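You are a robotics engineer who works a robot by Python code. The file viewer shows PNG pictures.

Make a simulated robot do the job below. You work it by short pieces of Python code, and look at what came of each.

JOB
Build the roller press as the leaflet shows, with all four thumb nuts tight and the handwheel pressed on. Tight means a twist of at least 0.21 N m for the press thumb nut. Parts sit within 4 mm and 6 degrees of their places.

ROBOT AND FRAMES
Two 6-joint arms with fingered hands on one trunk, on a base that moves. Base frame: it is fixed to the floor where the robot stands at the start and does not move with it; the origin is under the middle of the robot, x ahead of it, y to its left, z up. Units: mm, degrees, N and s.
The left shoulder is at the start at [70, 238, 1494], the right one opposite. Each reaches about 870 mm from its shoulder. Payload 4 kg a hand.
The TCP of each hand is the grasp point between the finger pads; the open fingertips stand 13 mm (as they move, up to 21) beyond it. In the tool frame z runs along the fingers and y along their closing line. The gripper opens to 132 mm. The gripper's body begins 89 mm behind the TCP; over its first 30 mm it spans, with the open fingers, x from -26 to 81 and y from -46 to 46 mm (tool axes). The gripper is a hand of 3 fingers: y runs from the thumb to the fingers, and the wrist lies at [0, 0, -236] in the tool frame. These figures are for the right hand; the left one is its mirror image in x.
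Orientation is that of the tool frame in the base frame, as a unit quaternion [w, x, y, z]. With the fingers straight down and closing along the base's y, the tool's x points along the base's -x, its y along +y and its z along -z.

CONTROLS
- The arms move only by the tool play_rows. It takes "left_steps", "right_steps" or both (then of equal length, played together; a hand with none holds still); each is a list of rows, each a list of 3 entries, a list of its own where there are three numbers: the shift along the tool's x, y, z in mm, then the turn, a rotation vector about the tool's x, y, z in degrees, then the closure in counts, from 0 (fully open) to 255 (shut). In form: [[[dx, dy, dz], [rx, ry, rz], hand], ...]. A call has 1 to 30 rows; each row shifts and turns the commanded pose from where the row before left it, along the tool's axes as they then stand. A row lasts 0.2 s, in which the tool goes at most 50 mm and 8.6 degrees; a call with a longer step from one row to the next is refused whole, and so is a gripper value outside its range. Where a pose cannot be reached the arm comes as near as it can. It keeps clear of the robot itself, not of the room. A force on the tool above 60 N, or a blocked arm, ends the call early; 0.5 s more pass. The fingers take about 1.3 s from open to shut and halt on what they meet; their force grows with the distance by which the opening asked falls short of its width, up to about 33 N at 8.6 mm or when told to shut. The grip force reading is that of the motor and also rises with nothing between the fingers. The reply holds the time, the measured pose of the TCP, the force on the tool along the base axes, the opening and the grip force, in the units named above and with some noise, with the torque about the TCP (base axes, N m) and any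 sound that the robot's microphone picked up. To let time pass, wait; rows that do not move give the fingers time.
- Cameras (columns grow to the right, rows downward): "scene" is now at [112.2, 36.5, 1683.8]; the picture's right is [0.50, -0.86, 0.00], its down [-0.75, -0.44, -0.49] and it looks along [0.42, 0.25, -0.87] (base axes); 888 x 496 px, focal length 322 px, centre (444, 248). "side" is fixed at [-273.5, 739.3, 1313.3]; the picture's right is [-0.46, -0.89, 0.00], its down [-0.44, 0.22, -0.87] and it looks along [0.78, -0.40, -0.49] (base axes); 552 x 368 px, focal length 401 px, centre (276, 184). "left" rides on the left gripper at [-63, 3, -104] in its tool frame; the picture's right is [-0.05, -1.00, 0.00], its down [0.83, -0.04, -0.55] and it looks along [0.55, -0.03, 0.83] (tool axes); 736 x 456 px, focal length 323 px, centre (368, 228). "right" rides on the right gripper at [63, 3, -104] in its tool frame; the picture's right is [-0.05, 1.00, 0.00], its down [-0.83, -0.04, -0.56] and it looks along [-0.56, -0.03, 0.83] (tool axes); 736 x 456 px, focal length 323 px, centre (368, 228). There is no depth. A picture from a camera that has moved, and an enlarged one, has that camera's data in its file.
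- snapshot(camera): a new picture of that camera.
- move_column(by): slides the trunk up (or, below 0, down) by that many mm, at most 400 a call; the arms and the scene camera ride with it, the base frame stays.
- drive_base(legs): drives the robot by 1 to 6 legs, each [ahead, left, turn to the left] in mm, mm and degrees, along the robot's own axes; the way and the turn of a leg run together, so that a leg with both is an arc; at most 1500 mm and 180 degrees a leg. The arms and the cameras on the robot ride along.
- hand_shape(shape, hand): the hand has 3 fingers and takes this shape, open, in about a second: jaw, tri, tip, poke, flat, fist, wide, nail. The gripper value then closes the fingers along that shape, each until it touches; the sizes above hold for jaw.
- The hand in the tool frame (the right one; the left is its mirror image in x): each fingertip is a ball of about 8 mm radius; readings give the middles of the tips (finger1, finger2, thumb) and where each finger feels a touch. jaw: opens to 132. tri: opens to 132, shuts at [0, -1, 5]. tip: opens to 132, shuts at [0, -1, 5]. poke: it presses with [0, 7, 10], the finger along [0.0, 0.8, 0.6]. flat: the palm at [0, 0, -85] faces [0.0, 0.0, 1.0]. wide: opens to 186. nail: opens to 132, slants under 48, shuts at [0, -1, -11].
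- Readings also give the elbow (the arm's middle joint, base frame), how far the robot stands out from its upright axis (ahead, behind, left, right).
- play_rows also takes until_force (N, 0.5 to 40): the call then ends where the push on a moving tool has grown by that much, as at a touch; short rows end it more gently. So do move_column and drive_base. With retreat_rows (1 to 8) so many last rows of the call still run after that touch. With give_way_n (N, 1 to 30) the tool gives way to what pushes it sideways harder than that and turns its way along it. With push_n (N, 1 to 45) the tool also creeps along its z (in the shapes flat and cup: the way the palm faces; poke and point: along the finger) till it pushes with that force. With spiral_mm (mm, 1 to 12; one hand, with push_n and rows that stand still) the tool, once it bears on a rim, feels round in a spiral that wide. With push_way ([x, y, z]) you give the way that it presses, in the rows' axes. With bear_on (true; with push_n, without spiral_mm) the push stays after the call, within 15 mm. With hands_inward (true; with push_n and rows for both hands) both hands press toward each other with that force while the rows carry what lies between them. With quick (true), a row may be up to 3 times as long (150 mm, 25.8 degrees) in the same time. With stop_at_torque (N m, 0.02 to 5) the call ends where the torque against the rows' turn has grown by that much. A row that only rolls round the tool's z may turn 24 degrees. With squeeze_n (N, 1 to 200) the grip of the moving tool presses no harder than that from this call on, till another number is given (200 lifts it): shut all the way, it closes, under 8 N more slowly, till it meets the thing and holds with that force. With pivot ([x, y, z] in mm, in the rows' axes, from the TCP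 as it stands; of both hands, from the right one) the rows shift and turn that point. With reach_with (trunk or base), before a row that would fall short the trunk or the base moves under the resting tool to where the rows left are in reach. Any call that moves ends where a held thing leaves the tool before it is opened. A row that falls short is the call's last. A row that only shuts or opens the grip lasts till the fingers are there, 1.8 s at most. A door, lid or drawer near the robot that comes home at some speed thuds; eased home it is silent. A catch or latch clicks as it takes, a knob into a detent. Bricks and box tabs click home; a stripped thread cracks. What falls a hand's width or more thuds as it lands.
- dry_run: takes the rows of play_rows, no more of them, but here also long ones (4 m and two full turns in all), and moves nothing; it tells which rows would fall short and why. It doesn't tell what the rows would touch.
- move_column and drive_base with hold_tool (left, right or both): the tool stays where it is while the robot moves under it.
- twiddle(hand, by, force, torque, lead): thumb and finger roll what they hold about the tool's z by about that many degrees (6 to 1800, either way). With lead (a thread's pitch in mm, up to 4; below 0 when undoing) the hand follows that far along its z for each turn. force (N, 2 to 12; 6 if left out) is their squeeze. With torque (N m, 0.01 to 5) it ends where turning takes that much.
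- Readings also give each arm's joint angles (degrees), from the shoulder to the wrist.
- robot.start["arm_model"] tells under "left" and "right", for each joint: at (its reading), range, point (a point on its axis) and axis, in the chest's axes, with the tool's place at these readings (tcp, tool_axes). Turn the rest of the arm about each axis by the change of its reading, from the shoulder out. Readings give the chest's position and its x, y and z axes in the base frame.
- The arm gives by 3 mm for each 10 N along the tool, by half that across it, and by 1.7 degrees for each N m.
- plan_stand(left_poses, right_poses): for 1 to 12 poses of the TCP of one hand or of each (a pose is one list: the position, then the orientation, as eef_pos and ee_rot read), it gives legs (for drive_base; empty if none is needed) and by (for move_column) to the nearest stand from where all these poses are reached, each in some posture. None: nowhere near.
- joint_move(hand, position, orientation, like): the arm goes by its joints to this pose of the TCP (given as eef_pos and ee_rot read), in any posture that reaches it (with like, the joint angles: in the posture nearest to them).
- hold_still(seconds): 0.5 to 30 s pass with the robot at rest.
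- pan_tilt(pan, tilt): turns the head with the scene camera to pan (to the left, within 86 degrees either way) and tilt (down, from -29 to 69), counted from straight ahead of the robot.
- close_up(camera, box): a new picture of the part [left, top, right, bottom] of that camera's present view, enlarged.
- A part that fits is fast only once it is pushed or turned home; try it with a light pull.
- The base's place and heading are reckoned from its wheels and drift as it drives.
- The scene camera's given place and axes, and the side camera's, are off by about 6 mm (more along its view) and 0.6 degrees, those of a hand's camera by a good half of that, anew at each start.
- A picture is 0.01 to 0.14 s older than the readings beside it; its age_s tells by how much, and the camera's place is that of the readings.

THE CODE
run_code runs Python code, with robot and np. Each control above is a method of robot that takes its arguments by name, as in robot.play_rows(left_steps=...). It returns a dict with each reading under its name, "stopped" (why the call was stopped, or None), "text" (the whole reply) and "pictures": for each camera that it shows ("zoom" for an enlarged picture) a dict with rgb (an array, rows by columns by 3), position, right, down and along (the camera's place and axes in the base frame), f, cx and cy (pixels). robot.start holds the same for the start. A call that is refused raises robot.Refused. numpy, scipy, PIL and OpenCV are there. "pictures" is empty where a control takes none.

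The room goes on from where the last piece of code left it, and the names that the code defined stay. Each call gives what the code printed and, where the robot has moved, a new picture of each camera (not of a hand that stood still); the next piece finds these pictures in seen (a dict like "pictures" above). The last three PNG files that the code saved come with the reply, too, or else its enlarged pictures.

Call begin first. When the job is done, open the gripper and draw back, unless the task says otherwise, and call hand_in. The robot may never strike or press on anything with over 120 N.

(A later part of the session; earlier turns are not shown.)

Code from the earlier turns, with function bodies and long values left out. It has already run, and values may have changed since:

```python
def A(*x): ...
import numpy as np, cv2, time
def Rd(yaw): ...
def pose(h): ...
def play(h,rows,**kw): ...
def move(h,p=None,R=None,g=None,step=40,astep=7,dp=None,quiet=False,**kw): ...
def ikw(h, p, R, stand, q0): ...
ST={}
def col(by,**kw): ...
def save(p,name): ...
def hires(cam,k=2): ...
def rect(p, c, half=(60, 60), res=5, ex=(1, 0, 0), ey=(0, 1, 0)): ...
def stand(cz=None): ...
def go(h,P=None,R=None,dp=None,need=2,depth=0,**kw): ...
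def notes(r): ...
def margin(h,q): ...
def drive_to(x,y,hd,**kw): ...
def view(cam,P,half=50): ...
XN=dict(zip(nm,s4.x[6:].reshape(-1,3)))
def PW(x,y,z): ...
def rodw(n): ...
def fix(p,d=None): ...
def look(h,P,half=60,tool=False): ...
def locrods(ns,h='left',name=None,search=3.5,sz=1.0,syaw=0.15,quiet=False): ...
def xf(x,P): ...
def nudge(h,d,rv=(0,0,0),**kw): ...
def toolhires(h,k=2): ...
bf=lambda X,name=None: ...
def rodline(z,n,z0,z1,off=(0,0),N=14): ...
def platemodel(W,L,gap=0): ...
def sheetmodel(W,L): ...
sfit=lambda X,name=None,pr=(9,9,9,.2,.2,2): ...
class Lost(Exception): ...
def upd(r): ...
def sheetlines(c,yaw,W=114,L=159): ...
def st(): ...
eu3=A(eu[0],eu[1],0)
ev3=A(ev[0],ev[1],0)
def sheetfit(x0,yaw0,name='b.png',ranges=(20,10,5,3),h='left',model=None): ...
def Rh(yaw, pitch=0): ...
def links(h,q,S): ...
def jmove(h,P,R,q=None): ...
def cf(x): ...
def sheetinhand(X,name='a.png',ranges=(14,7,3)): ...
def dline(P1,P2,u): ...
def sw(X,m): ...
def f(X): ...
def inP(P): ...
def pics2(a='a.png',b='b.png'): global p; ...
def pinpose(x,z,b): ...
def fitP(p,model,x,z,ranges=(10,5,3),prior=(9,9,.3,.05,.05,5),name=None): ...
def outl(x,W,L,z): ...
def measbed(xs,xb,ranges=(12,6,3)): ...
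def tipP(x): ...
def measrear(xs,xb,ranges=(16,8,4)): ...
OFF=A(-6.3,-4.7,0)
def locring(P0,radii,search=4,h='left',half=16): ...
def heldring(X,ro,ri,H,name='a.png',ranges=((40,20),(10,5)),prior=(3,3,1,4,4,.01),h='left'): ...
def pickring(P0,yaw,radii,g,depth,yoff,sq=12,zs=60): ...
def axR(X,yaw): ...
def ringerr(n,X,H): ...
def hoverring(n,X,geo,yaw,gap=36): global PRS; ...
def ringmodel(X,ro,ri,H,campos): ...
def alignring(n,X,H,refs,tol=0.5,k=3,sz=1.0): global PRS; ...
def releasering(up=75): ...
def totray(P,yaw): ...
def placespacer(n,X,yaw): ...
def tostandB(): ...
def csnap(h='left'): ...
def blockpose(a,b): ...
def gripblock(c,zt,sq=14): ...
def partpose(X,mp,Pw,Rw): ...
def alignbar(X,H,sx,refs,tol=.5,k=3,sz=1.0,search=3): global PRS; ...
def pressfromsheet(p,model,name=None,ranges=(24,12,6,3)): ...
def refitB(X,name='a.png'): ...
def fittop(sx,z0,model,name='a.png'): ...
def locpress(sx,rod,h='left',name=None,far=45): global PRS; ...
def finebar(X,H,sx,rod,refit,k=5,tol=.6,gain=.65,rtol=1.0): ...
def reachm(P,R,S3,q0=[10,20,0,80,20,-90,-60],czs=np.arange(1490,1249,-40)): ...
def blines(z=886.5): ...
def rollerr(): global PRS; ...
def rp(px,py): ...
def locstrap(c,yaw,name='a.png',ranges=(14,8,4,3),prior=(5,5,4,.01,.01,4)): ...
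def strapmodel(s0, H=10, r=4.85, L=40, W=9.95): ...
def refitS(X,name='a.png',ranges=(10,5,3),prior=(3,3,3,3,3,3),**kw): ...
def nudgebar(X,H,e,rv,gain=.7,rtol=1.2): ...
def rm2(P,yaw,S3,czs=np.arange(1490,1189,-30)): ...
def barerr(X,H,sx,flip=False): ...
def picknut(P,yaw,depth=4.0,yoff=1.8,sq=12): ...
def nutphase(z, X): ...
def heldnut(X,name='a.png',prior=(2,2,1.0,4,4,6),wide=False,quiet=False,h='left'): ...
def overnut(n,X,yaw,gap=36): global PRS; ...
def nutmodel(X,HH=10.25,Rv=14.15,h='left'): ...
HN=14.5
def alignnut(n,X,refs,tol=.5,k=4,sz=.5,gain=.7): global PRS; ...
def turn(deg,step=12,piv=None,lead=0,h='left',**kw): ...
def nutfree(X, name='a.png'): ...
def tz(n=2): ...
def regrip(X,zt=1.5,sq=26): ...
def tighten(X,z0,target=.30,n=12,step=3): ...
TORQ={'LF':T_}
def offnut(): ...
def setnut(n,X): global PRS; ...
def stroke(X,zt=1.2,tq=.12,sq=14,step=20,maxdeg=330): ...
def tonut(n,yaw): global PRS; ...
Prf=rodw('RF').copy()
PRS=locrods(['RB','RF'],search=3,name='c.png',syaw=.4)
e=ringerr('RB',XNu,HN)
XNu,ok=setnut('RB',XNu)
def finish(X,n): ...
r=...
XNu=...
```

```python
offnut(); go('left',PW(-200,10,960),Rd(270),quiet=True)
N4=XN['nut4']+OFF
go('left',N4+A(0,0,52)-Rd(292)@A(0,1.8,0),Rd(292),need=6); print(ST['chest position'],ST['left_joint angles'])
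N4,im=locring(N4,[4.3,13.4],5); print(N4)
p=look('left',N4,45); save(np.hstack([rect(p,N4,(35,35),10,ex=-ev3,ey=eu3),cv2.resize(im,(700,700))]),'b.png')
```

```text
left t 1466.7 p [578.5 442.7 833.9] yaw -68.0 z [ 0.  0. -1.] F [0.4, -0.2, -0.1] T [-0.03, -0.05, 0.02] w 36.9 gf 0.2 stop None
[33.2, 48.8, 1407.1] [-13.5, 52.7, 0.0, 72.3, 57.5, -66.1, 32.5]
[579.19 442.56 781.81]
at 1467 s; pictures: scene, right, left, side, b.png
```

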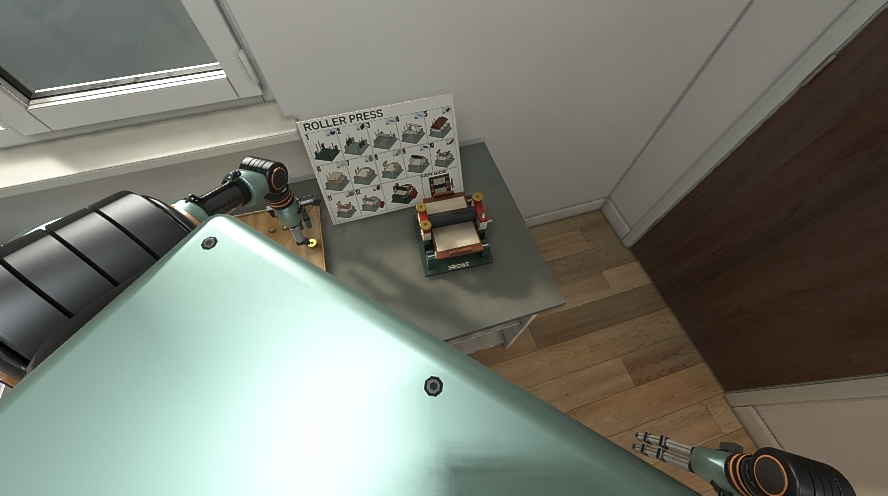

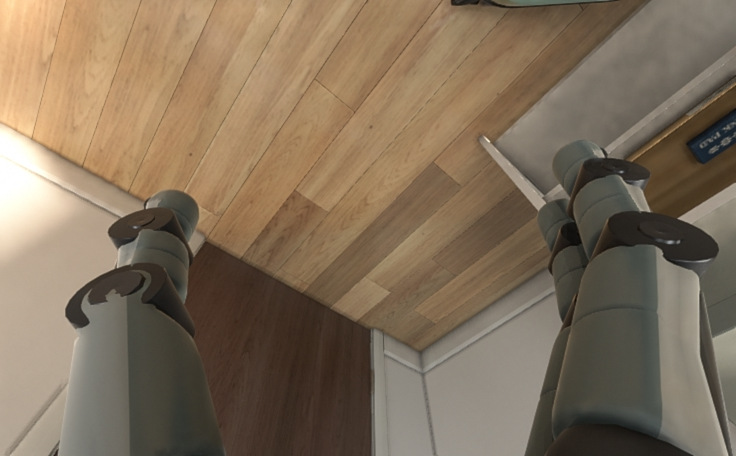

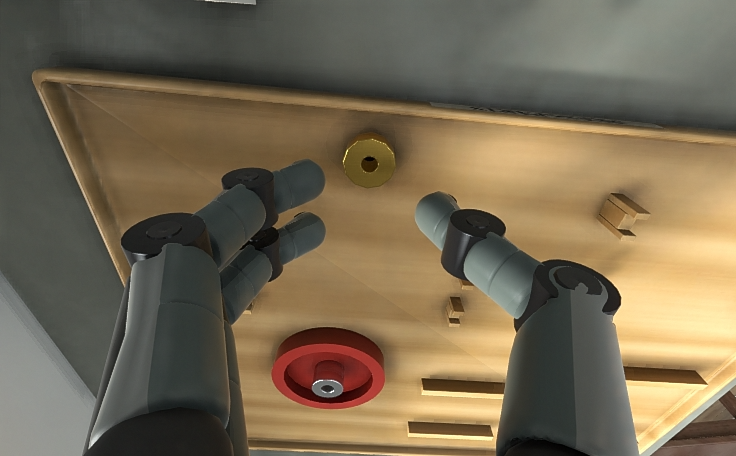

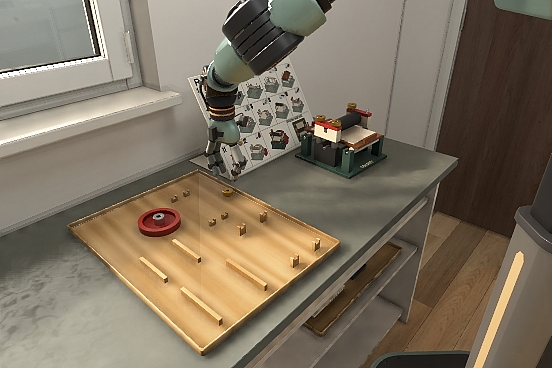

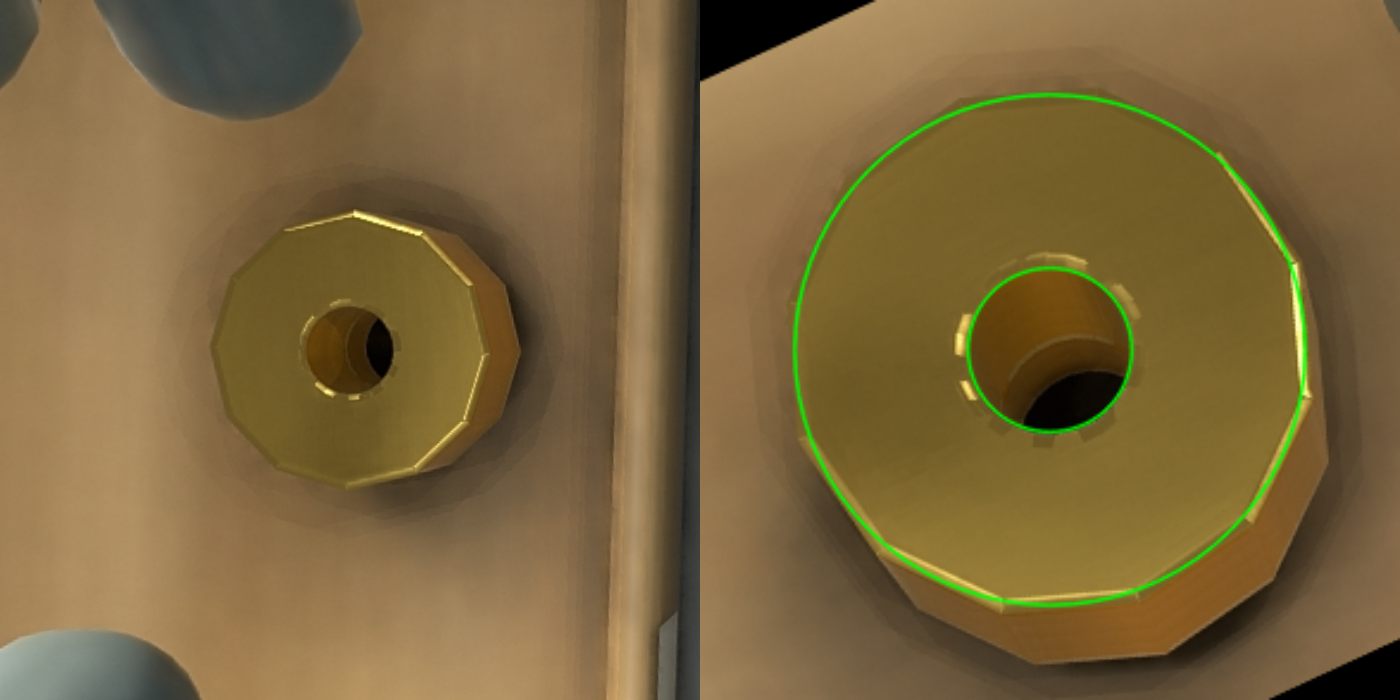

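```python
for cz in (1490,1460,1430):
    q,e=ikw('left',PW(77,-28,962),Rd(378),stand(cz),[25,0,0,70,0,-95,135]); print(cz,q.round(0),e,margin('left',q))
drive_to(36,28,-25,hold_tool='left')
N4,im=locring(N4,[4.3,13.4],5); print(N4)
XNu=picknut(N4,292,depth=4); print(XNu)
if XNu is not None:
    XNu[0]=0; XNu=heldnut(XNu,prior=(2,2,1,.5,.5,6),wide=True,name='b.png'); col(90); XNu=heldnut(XNu,prior=(2,2,.5,3,3,6)); st()
    go('left',PW(-200,-10,962),Rd(350),quiet=True)
    XNu=heldnut(XNu,prior=(2,2,.5,3,3,6)); Rt=Rd(378); T=rodw('RF')+A(0,0,42)-Rt@xf(XNu,A(0,0,15))
    go('left',T,Rt,need=4); print(ST['chest position'],ST['left_joint angles'])
    XNu=heldnut(XNu,prior=(2,2,.5,3,3,6)); PRS=locrods(['RB'],search=5,sz=.05,syaw=.02,name='c.png'); e=ringerr('RF',XNu,HN)
```

```text
1490 [ 33.  -6.   0.  55.  -5. -88. 137.] 6.008577457218775e-13 3.839503426950974
1460 [ 32.  -6.   0.  61.  -5. -94. 137.] 9.751699359578152e-14 3.291280425198442
1430 [ 32.  -7.   0.  66.  -6. -99. 137.] 3.293979213747734e-13 2.995815608300161
base [35.4, 27.6, -25.9] None
[580.52 441.05 781.81]
left t 1469.1 p [579.5 440.3 832.9] yaw -68.1 z [ 0.01  0.   -1.  ] F [-0.4, 0.3, 1.5] T [-0.01, 0.01, -0.01] w 30.8 gf 0.0 stop None
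err [-0.44 -0.42  0.  ]
  t 1473.3 w 30.8 gf 0.1 z 782.2 F [-0.2, -0.3, -0.1] tips [[-11.6, 23.0, 5.7], [12.3, 23.4, 5.2], [-0.5, -24.4, 4.0]] touch None
  t 1475.1 w 18.3 gf 8.6 z 781.9 F [-0.9, 0.5, -0.3] tips [[-12.4, 16.8, 4.8], [11.4, 17.6, 5.0], [0.2, -18.8, 3.9]] touch [[-9.1, 11.3, 5.6], [10.6, 13.7, 5.7], [2.3, -12.3, 4.0]]
[0.81 1.33 0.1  0.   0.   0.  ]
fit [ 0.92  2.03  0.18  0.1  -2.31  4.51] med res 0.44 60
fit [ 0.88  2.05  0.09  0.14 -1.89  4.62] med res 0.46 60
  t 1476.8 w 18.3 gf 8.6 z 872.4 F [0.7, 0.0, 0.8] tips [[-12.4, 16.8, 4.8], [11.4, 17.6, 5.0], [0.2, -18.8, 3.9]] touch [[-8.7, 10.9, 5.2], [9.8, 13.1, 4.2], [2.6, -12.5, 4.2]]
fit [ 1.41  2.04  1.   -0.5  -4.3   5.11] med res 0.50 60
left t 1481.1 p [630.8 -42.4 968.5] yaw 17.7 z [ 0.  0. -1.] F [0.4, 0.6, -0.4] T [0.0, 0.01, -0.02] w 17.4 gf 11.6 stop None
[36.2, 25.1, 1446.7] [28.5, -5.3, 0.0, 71.3, -4.9, -99.7, 135.2]
fit [ 1.57  2.36  1.3   0.49 -4.71  5.61] med res 0.62 61
press [636.83  42.32 908.84  17.82] shift [0.89 1.72 0.   0.  ] res [0. 0. 0. 0.]
  err [  3.95   0.85 -43.91] axis [ 0.08  0.01 -1.  ]
at 1481 s; pictures: scene, right, left, side, b.png, a.png, c.png
```

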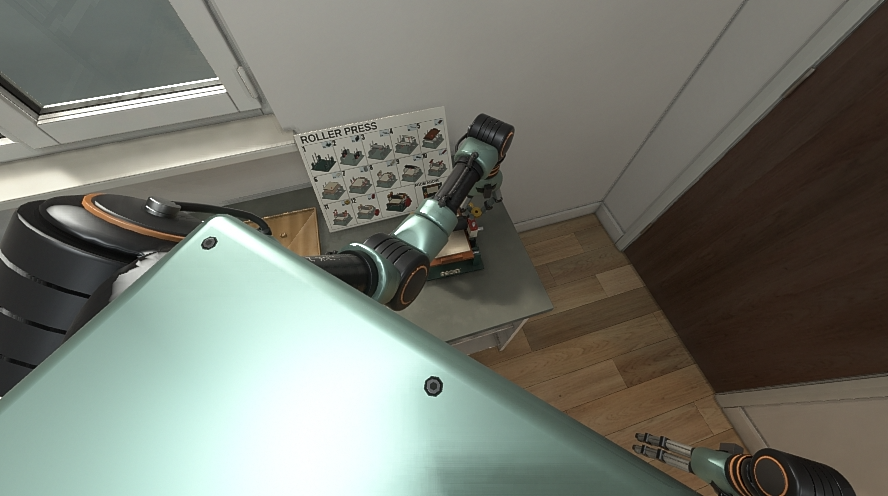

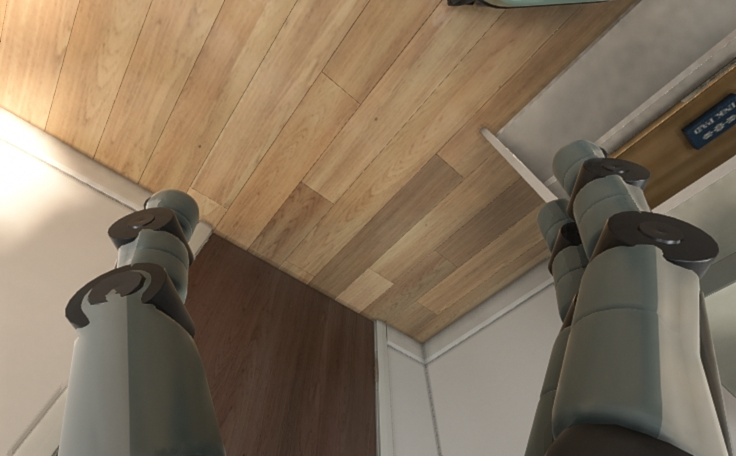

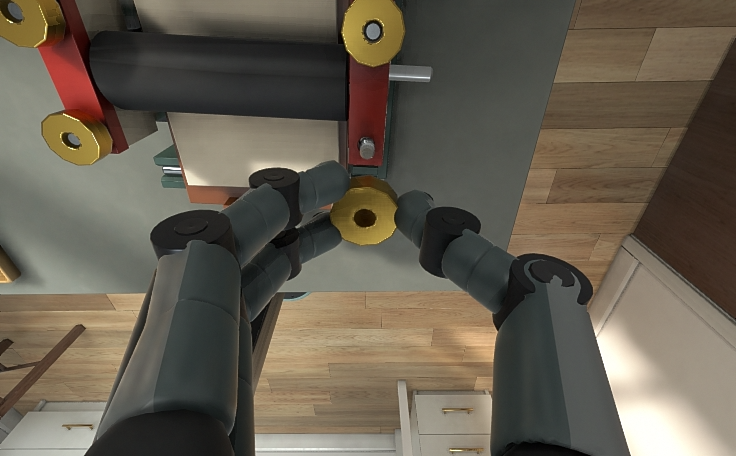

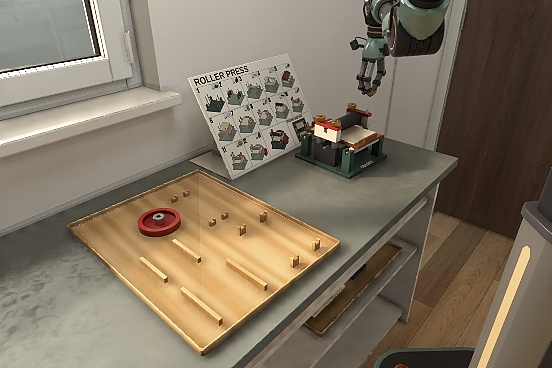

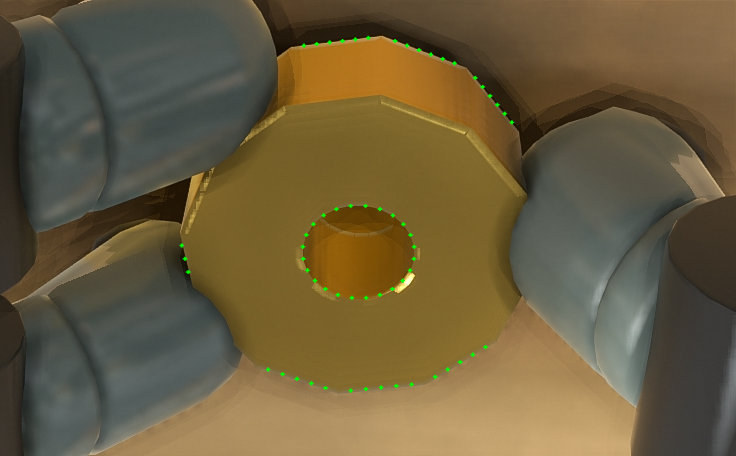

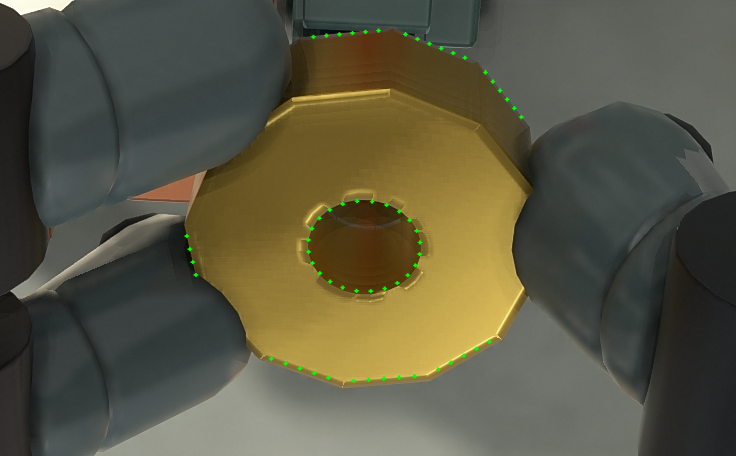

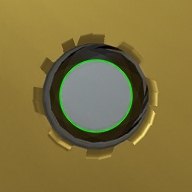

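```python
XNu[2]=.2; XNu=heldnut(XNu,prior=(2,2,.1,3,3,6))
Rt=axR(XNu,378); T=rodw('RF')+A(0,0,38)-Rt@xf(XNu,A(0,0,HN)); go('left',T,Rt,step=5,astep=3)
XNu=heldnut(XNu,prior=(2,2,.1,3,3,6)); PRS=locrods(['RF','RB'],search=3,name='c.png',syaw=.4); e=ringerr('RF',XNu,HN)
```

```text
fit [ 1.13  2.34  0.45 -0.52 -5.38  6.14] med res 0.93 61
left t 1482.0 p [636.1 -41.9 960.8] yaw 17.9 z [-0.08 -0.04 -1.  ] F [0.1, -0.1, -0.1] T [-0.01, -0.02, -0.05] w 17.4 gf 12.2 stop None
fit [ 1.09  2.32  0.45 -1.37 -4.17  6.33] med res 0.54 61
press [637.2   42.12 909.57  17.69] shift [ 0.37 -0.2   0.73 -0.13] res [ 0.1 -0.2 -0.1  0.1  0.7 -0.3]
  err [ -0.1    0.33 -36.35] axis [-0.02 -0.   -1.  ]
at 1482 s; pictures: scene, left, side, a.png, c.png
```

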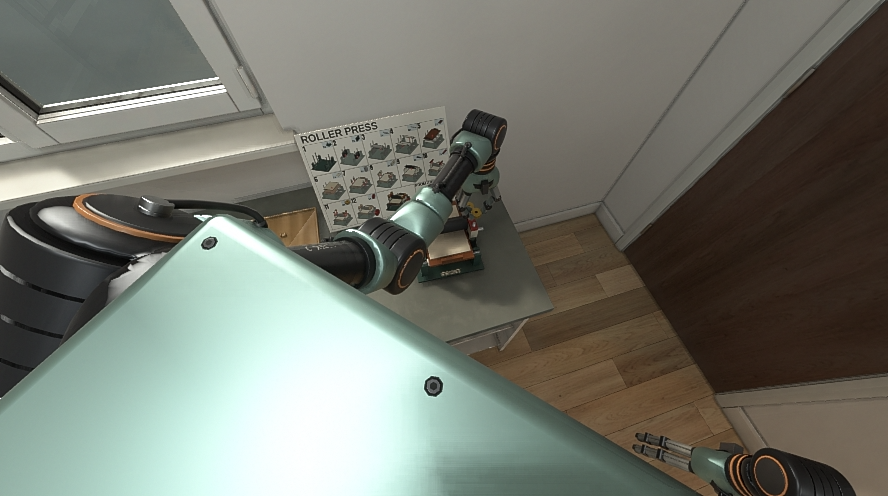

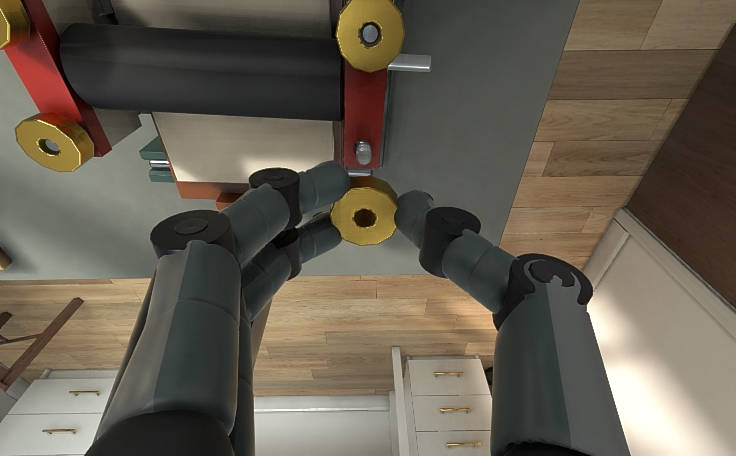

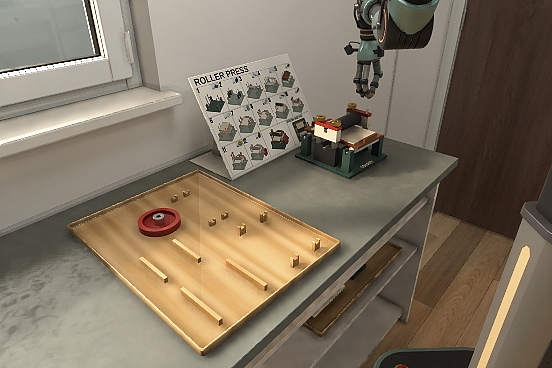

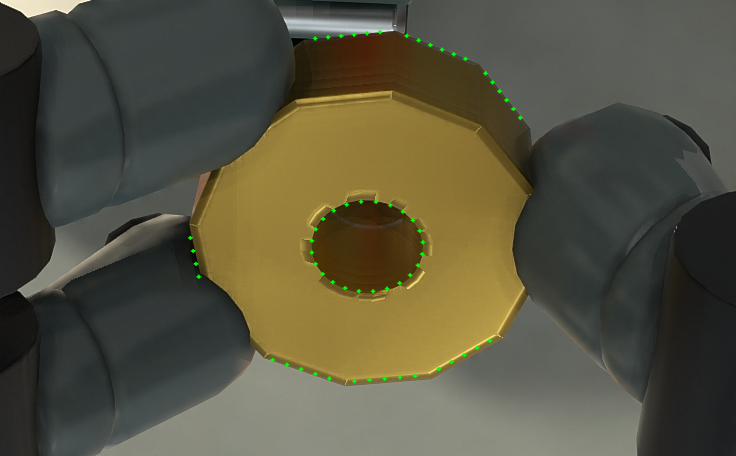

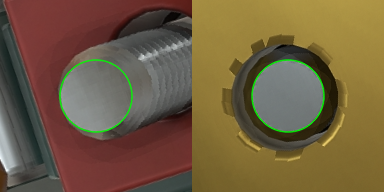

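```python
XNu,ok=setnut('RF',XNu); print(ok)
save(view('side',rodw('RF'),30),'b.png')
```

```text
err [ -0.06   0.34 -36.25] axis [-0.02 -0.   -1.  ]
fit [ 1.39  2.33  1.    0.35 -4.71  5.56] med res 0.52 61
  err [ 0.57  1.15 -1.43] axis [-0.   -0.03 -1.  ]
  err [ 0.16 -0.08 -1.63] axis [-0.   -0.03 -1.  ]
  >> stopped: the force on the tool changed by as much as was asked; the commanded pose is now the measured one
  t 1487.1 w 18.5 gf 12.1 z 917.0 F [-1.5, -0.5, -0.6] tips [[-11.6, 15.3, 4.9], [11.8, 17.6, 4.9], [-0.7, -17.9, 4.1]] touch [[-9.0, 10.3, 5.5], [10.9, 12.9, 4.6], [2.0, -11.4, 3.4]]
fit [ 1.88  1.35  0.56 -2.04 -8.14  5.44] med res 0.54 60
  err [-0.42 -0.32  7.55] axis [ 0.04  0.03 -1.  ]
True
at 1487 s; pictures: scene, right, left, side, c.png, a.png, b.png
```

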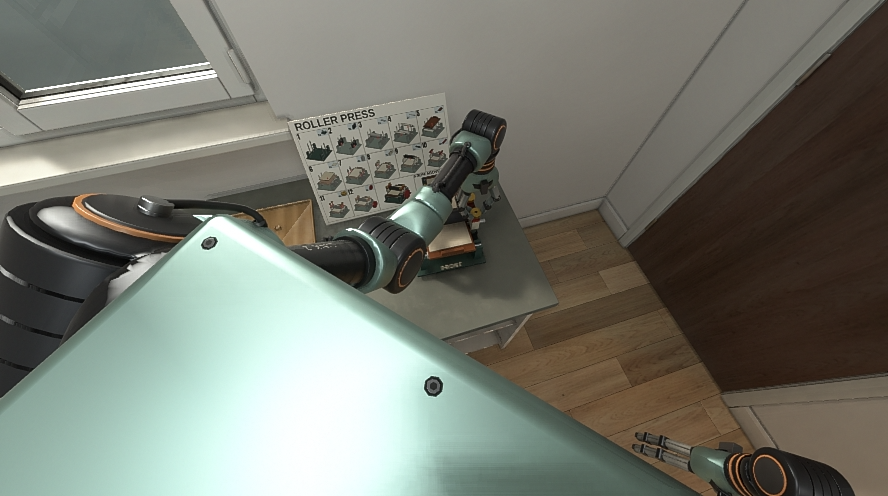

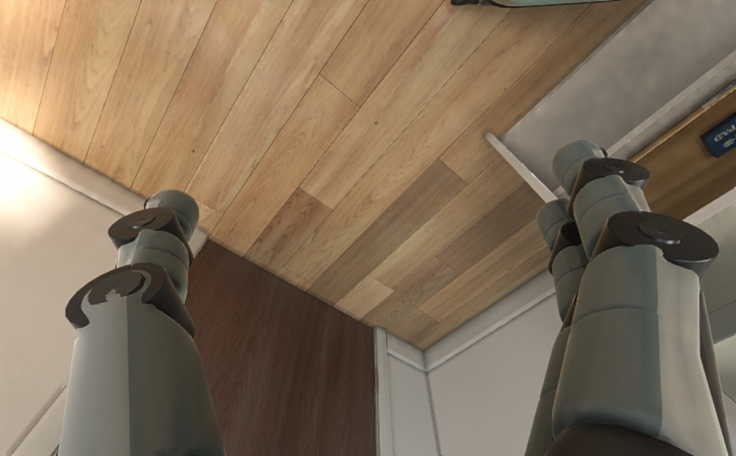

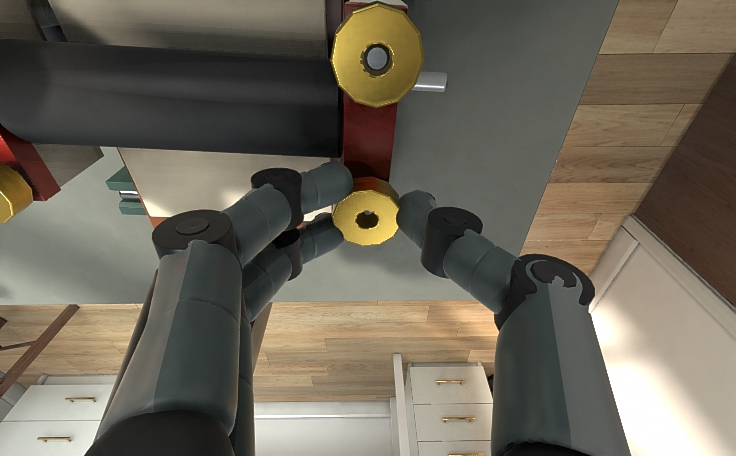

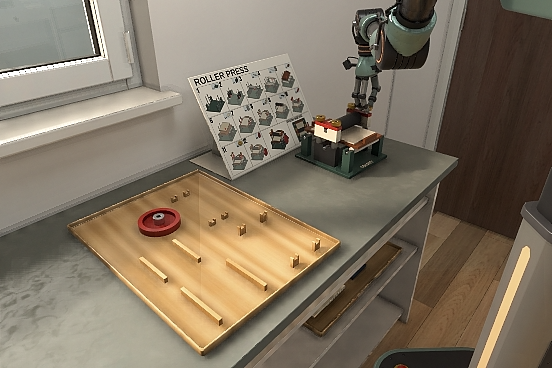

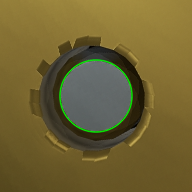

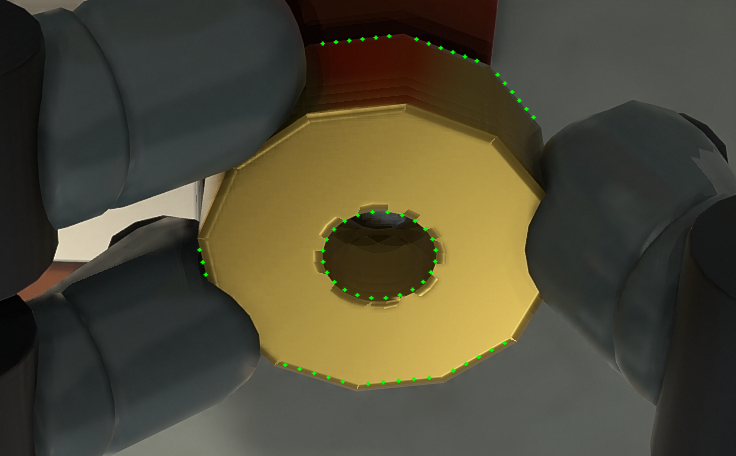

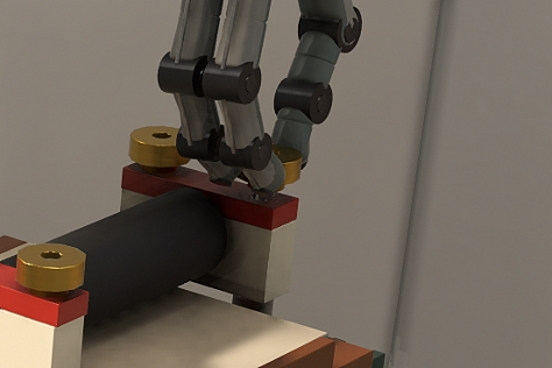

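```python
t,R=pose('left'); Pn=t+R@XNu[:3]
play('left',[[[0,0,0],[0,0,0],188]]); Rt=Rd(400); move('left',A(*rodw('RF')[:2],Pn[2]+1.5)-Rt@A(-.3,1,0),Rt,astep=4)
XNu=heldnut(A(0,1,1.3,0,0,0),prior=(3,3,1,3,3,6),wide=True); t,R=pose('left'); print(inP(t+R@XNu[:3])); st()
save(view('side',rodw('RF'),30),'b.png')
```

```text
left t 1489.8 p [633.  -39.  918.5] yaw 40.1 z [-0. -0. -1.] F [-0.3, -0.2, -0.4] T [-0.04, -0.02, 0.0] w 33.7 gf 0.0 stop None
fit [ 0.55 -1.15  2.   -1.76 -3.38 -1.96] med res 0.48 57
[ 77.95 -29.12 916.02]
  t 1489.8 w 33.7 gf 0.0 z 918.5 F [-0.3, -0.2, -0.4] tips [[-12.2, 25.4, 5.2], [12.4, 24.6, 6.3], [0.1, -26.4, 3.8]] touch None
at 1490 s; pictures: scene, left, side, a.png, b.png
```

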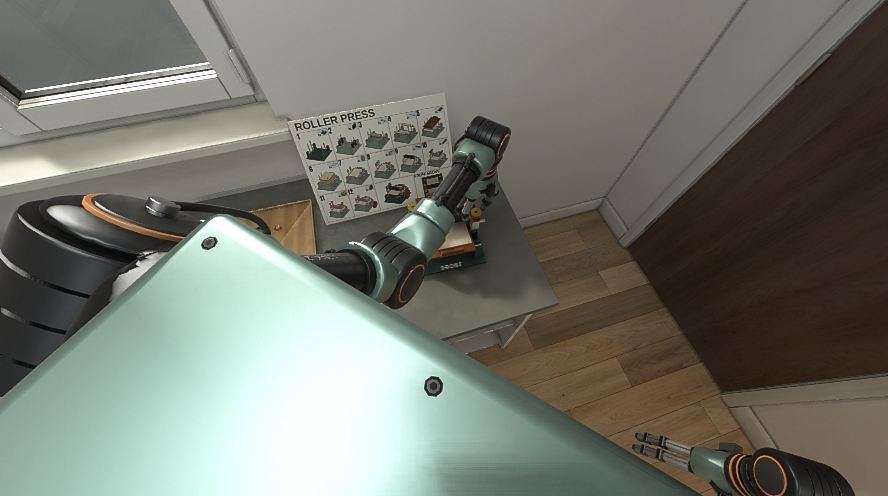

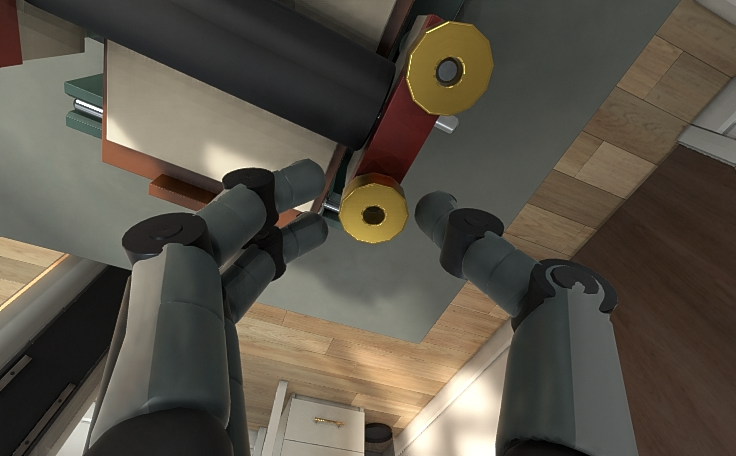

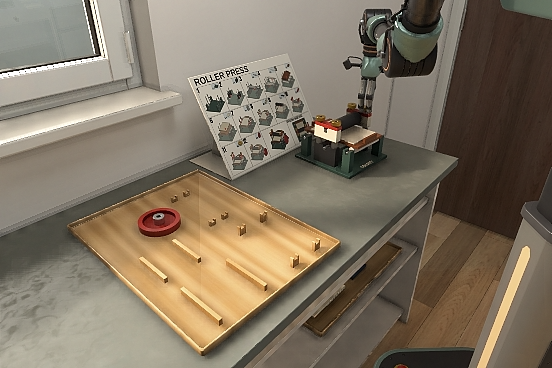

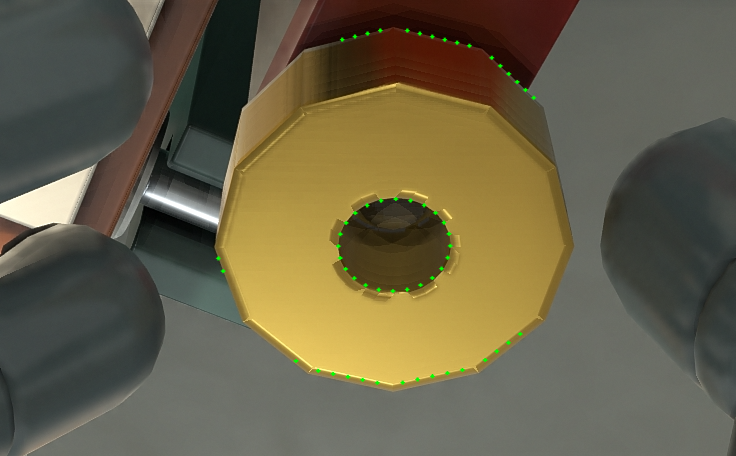

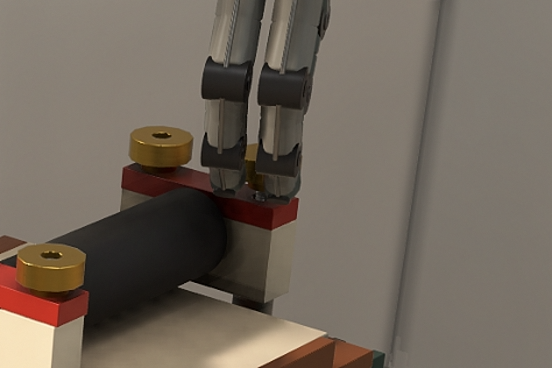

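```python
t,R=pose('left'); nudge('left',R@A(XNu[0]+.3,XNu[1]-1,0)*.75); XNu=nutfree(A(0,.6,1.5,0,0,0)); print(XNu)
r=play('left',[[[0,0,0],[0,0,0],255]]*2,squeeze_n=12); notes(r); XNu=heldnut(XNu,prior=(2,2,.5,3,3,6),name='c.png')
r=turn(120,step=10,piv=(XNu[0]*.5,XNu[1],0),push_n=2.5,stop_at_torque=0.1); XNu=heldnut(XNu,prior=(2,2,.5,3,3,6))
if not r['stopped']:
    r=turn(ST['left_joint angles'][6]+163,step=15,piv=(XNu[0]*.5,XNu[1],0),push_n=2.5,stop_at_torque=0.1); XNu=heldnut(XNu,prior=(2,2,.5,3,3,6),name='b.png')
```

```text
[ 0.63 -0.52  2.09 -0.59 -3.09 -2.42]
fit [ 0.24  0.36  1.89 -1.54 -3.36 -1.94] med res 0.44 57
  turn t 1494.5 P [ 78.4 -30.4 916.9] yaw 280 J7 37.6 F [-1.3, -2.3, 2.5] T [-0.02, 0.0, -0.01] w 17.6 stop None
fit [-0.6   0.64  0.28 -0.5  -1.07 -5.29] med res 0.13 58
  turn t 1497.8 P [ 79.5 -28.  915.2] yaw 80 J7 -162.9 F [1.5, 0.9, 2.8] T [-0.02, 0.01, 0.03] w 17.4 stop None
fit [-0.59  1.05  0.24 -0.24 -1.32 -5.49] med res 0.12 57
at 1498 s; pictures: scene, left, side, c.png, a.png, b.png
```

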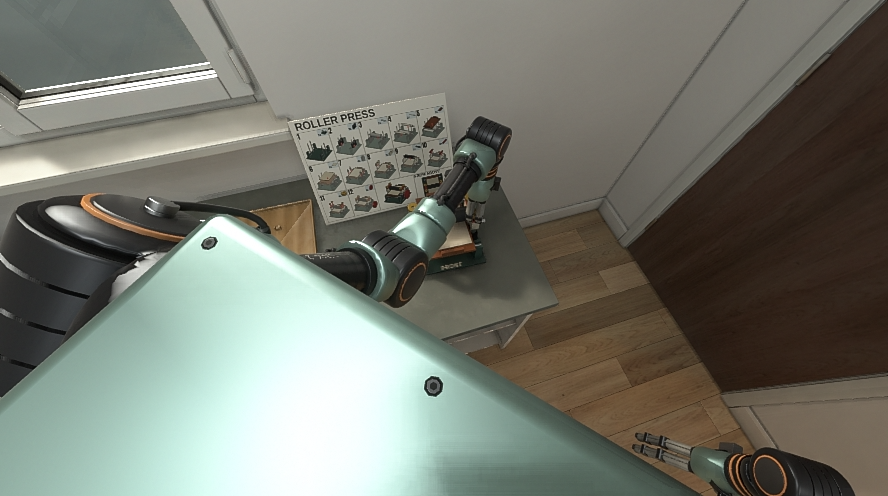

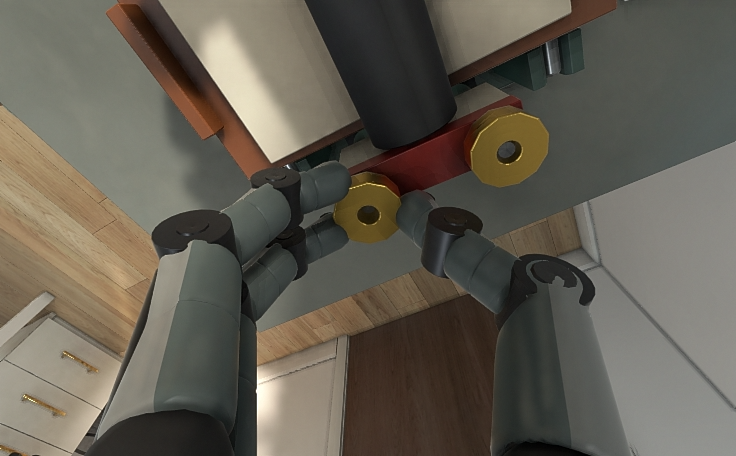

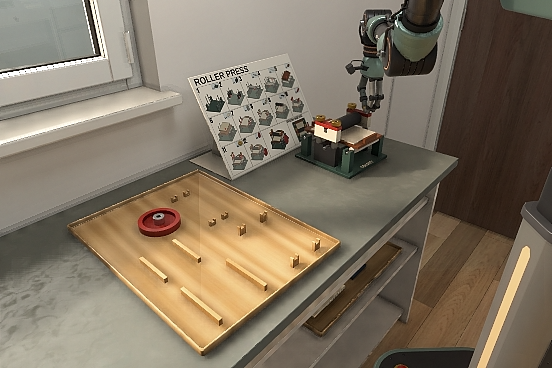

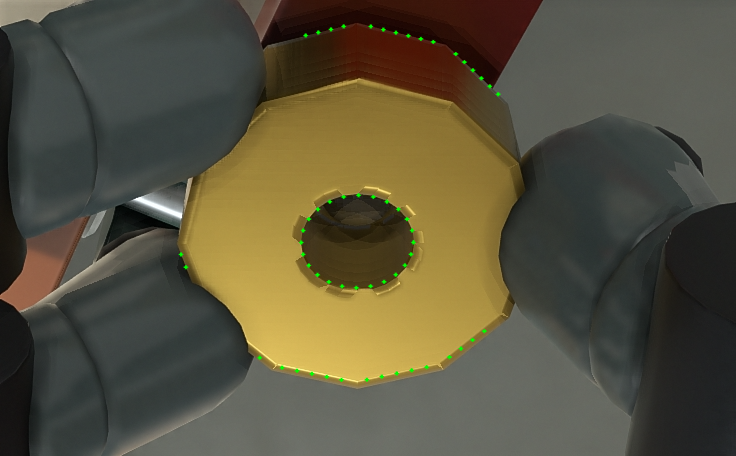

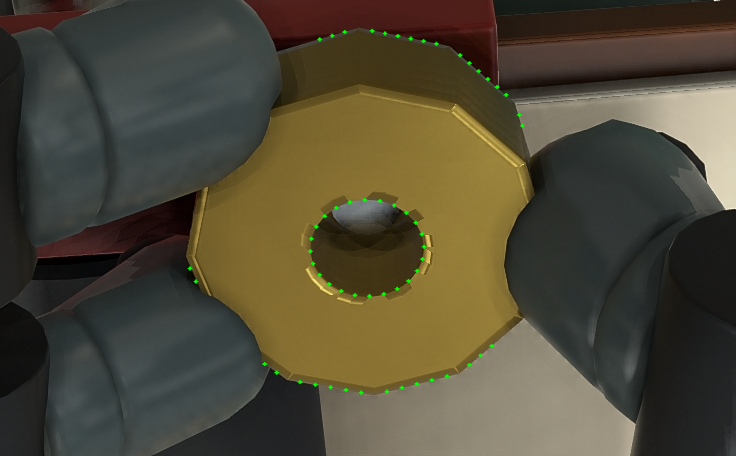

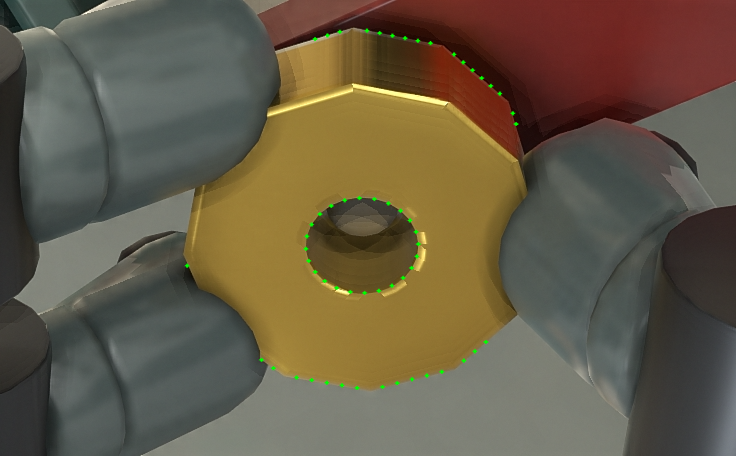

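```python
for i in range(6):
    XNu,r=stroke(XNu,zt=1.4)
    if r['stopped']: break
st()
if r['stopped'] and 'torque' in r['stopped']: XNu,z0=finish(XNu,'RF')
save(view('side',rodw('RF'),30),'c.png')
```

```text
turn t 1502.2 P [ 81.6 -28.5 914.4] yaw 47 J7 164.2 F [-0.4, 0.6, 0.1] T [0.01, 0.0, -0.01] w 32.6 stop None
  nut in tool [-1.09  2.13 -0.05  0.05 -3.07 -9.37]
  nut in tool [-0.14  1.09  1.88  0.03 -3.1  -9.41]
  turn t 1508.3 P [ 78.5 -27.6 912.8] yaw 80 J7 -162.7 F [-0.8, -0.1, 1.6] T [0.0, 0.01, 0.07] w 18.1 stop None
fit [ -0.5    1.04  -0.08  -0.31  -1.46 -13.02] med res 0.08 57
  top z 912.9
  turn t 1512.7 P [ 78.4 -29.1 913.2] yaw 46 J7 163.8 F [-0.2, 0.2, -0.2] T [-0.01, 0.0, -0.01] w 34.1 stop None
  nut in tool [-0.7   0.29 -0.15 -0.59 -2.95 13.21]
  nut in tool [-0.25  0.68  0.61 -0.57 -2.95 13.21]
  turn t 1519.1 P [ 79.4 -28.7 912.9] yaw 80 J7 -163.0 F [-1.3, -0.5, 1.4] T [0.0, 0.07, 0.04] w 19.7 stop None
fit [-0.99  0.31 -0.92 -0.51 -1.05  7.14] med res 0.45 62
  top z 913.8
  turn t 1523.5 P [ 78.  -29.4 911.9] yaw 46 J7 163.9 F [0.6, 0.5, 0.0] T [0.0, -0.02, 0.01] w 33.3 stop None
  nut in tool [ 0.22 -0.02 -0.31 -0.46 -2.89  3.8 ]
  nut in tool [-0.73  0.5   0.52 -0.78 -2.95  3.95]
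  turn t 1529.8 P [ 79.9 -28.8 911.2] yaw 79 J7 -162.9 F [0.4, -0.9, 1.1] T [-0.02, -0.01, 0.03] w 19.3 stop None
fit [-1.49  1.1  -0.39 -0.33 -1.28  2.76] med res 0.29 59
  top z 911.6
  turn t 1534.2 P [ 78.4 -28.5 911.3] yaw 47 J7 164.1 F [0.7, 0.3, -0.7] T [-0.03, 0.01, 0.04] w 32.3 stop None
  nut in tool [ 0.08  1.18  0.06  0.15 -2.68 -1.75]
  nut in tool [-0.46  0.61  0.48 -0.31 -2.78 -0.39]
  >> stopped in row 14 (left hand): the torque grew by the amount asked; the commanded pose is now the measured one
  turn t 1540.2 P [ 77.6 -28.4 909.4] yaw 162 J7 -80.5 F [1.8, 1.4, 0.0] T [0.0, -0.01, -0.08] w 17.8 stop stopped in row 14 (left hand): the torque grew by the amount asked; the commanded pose is now the measured one
fit [-1.38  1.5  -1.24 -0.13 -1.    1.46] med res 0.38 59
  top z 910.7
  t 1540.2 w 17.8 gf 14.6 z 909.9 F [1.8, 1.4, 0.0] tips [[-11.9, 15.8, 5.3], [12.1, 15.8, 5.4], [1.2, -17.3, 3.4]] touch [[-7.5, 12.1, 4.1], [6.6, 13.0, 4.6], [1.3, -12.2, 4.4]]
  turn t 1543.2 P [ 78.4 -28.5 908.7] yaw 303 J7 60.2 F [0.2, -0.2, 0.7] T [-0.02, 0.03, 0.01] w 33.9 stop None
  nut in tool [-1.3   1.3  -1.87 -0.11 -1.21 -7.77]
  nut in tool [-0.86  1.11  0.47 -0.18 -1.35 -7.83]
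  t 1547.2 w 19.8 gf 31.1 z 911.1 F [-1.6, -0.3, -0.1] tips [[-12.2, 15.5, 3.4], [10.9, 16.4, 3.3], [-0.8, -16.3, 2.7]] touch [[-8.1, 12.2, 4.3], [8.2, 13.0, 4.6], [0.6, -11.0, 3.3]]
fit [-0.51  2.07 -0.06 -0.36 -1.7  -7.83] med res 0.28 58
zero 0.013333333333333334
start angle 22.2
   torque 0.187 phase -11.5 J7 52.9 nut angle 25.6 F [-2.7, -1.5, 0.8] gf 30.8
   torque 0.262 phase -12.1 J7 44.6 nut angle 3.3 F [-2.5, -1.9, -1.0] gf 31.0
   torque 0.297 phase -12.1 J7 40.7 nut angle 7.2 F [-4.2, 0.6, 0.1] gf 30.7
   torque 0.267 phase -12.4 J7 36.8 nut angle 10.8 F [-4.7, 1.2, -0.2] gf 31.2
   torque 0.262 phase -12.4 J7 32.6 nut angle 15.0 F [-3.7, -0.1, -0.8] gf 30.9
   torque 0.282 phase -13.0 J7 29.1 nut angle 17.9 F [-3.1, -1.1, 0.6] gf 31.1
   torque 0.327 phase -13.0 J7 24.8 nut angle 22.2 F [-3.4, 0.6, 0.3] gf 31.4
{'LF': 0.3433333333333333, 'LB': 0.3, 'RB': 0.31333333333333335, 'RF': 0.31666666666666665}
at 1560 s; pictures: scene, left, side, a.png, b.png, c.png
```

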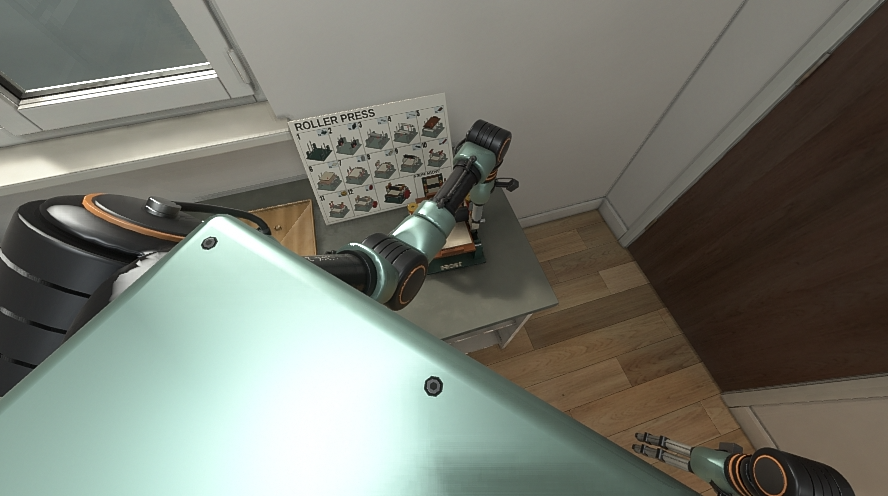

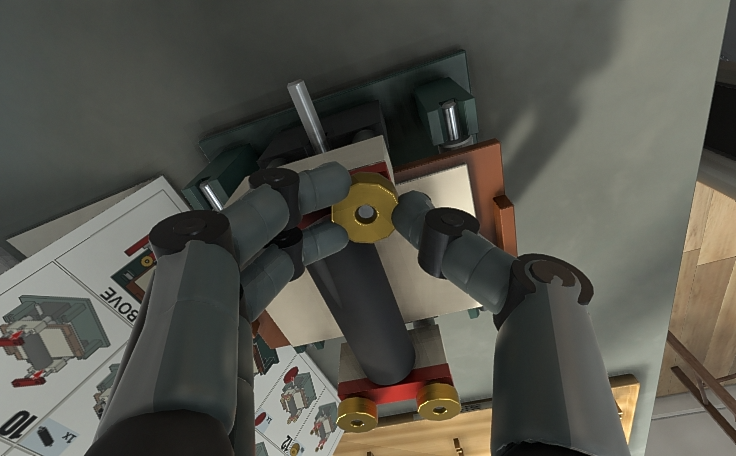

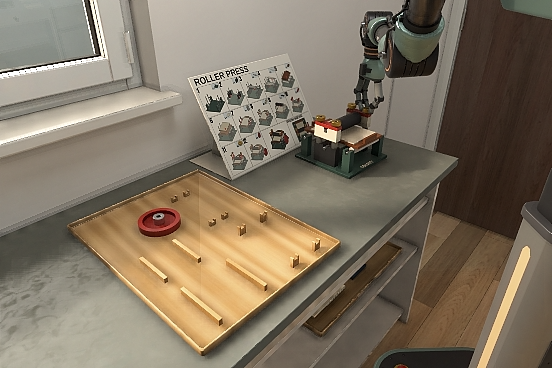

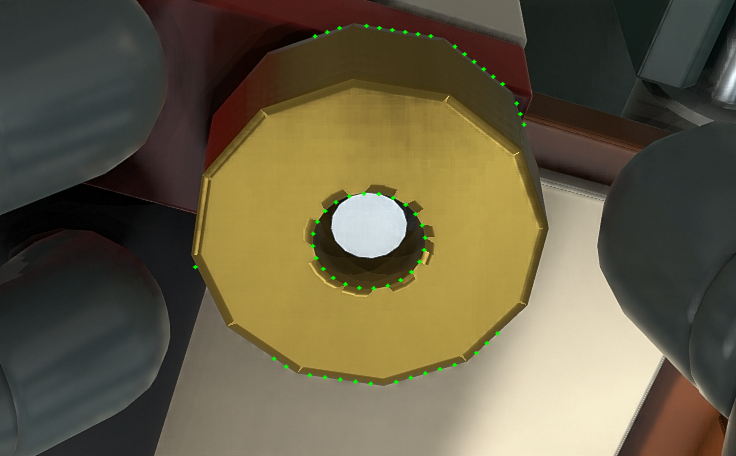

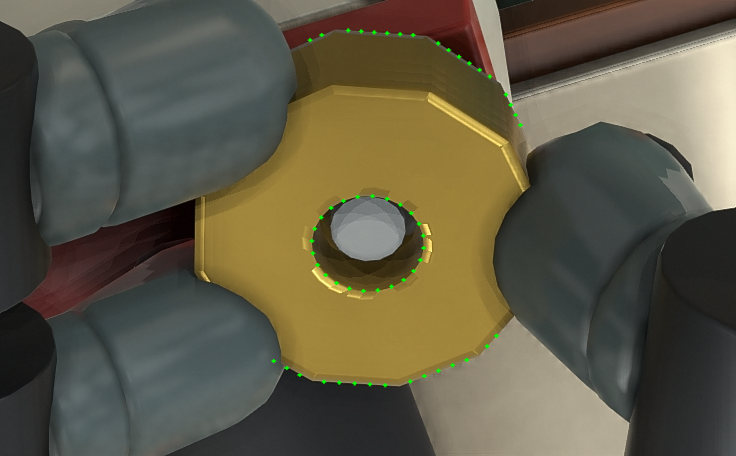

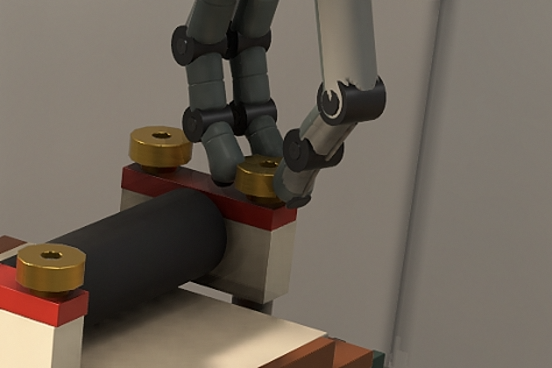

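```python
offnut(); go('left',PW(95,30,975),Rd(198),g=60,need=4)
PRS=locrods(['RF','RB'],search=3,name='c.png',syaw=.1,sz=.3)
p=fix(hires('left',2)); save(p,'a.png'); print(ST['left_joint angles'])
```

```text
left t 1567.3 p [691.2 -36.8 973.9] yaw -162.4 z [-0.01  0.   -1.  ] F [0.5, -0.5, -0.1] T [-0.02, 0.03, 0.01] w 100.4 gf 0.0 stop None
press [634.91  41.26 909.16  17.66] shift [-2.45 -1.62 -0.51 -0.04] res [-0.3 -1.2  0.3  1.7 -1.7 -0.4]
[41.1, -0.9, 0.0, 54.1, -0.6, -95.6, -46.0]
at 1567 s; pictures: scene, right, left, side, c.png, a.png
```

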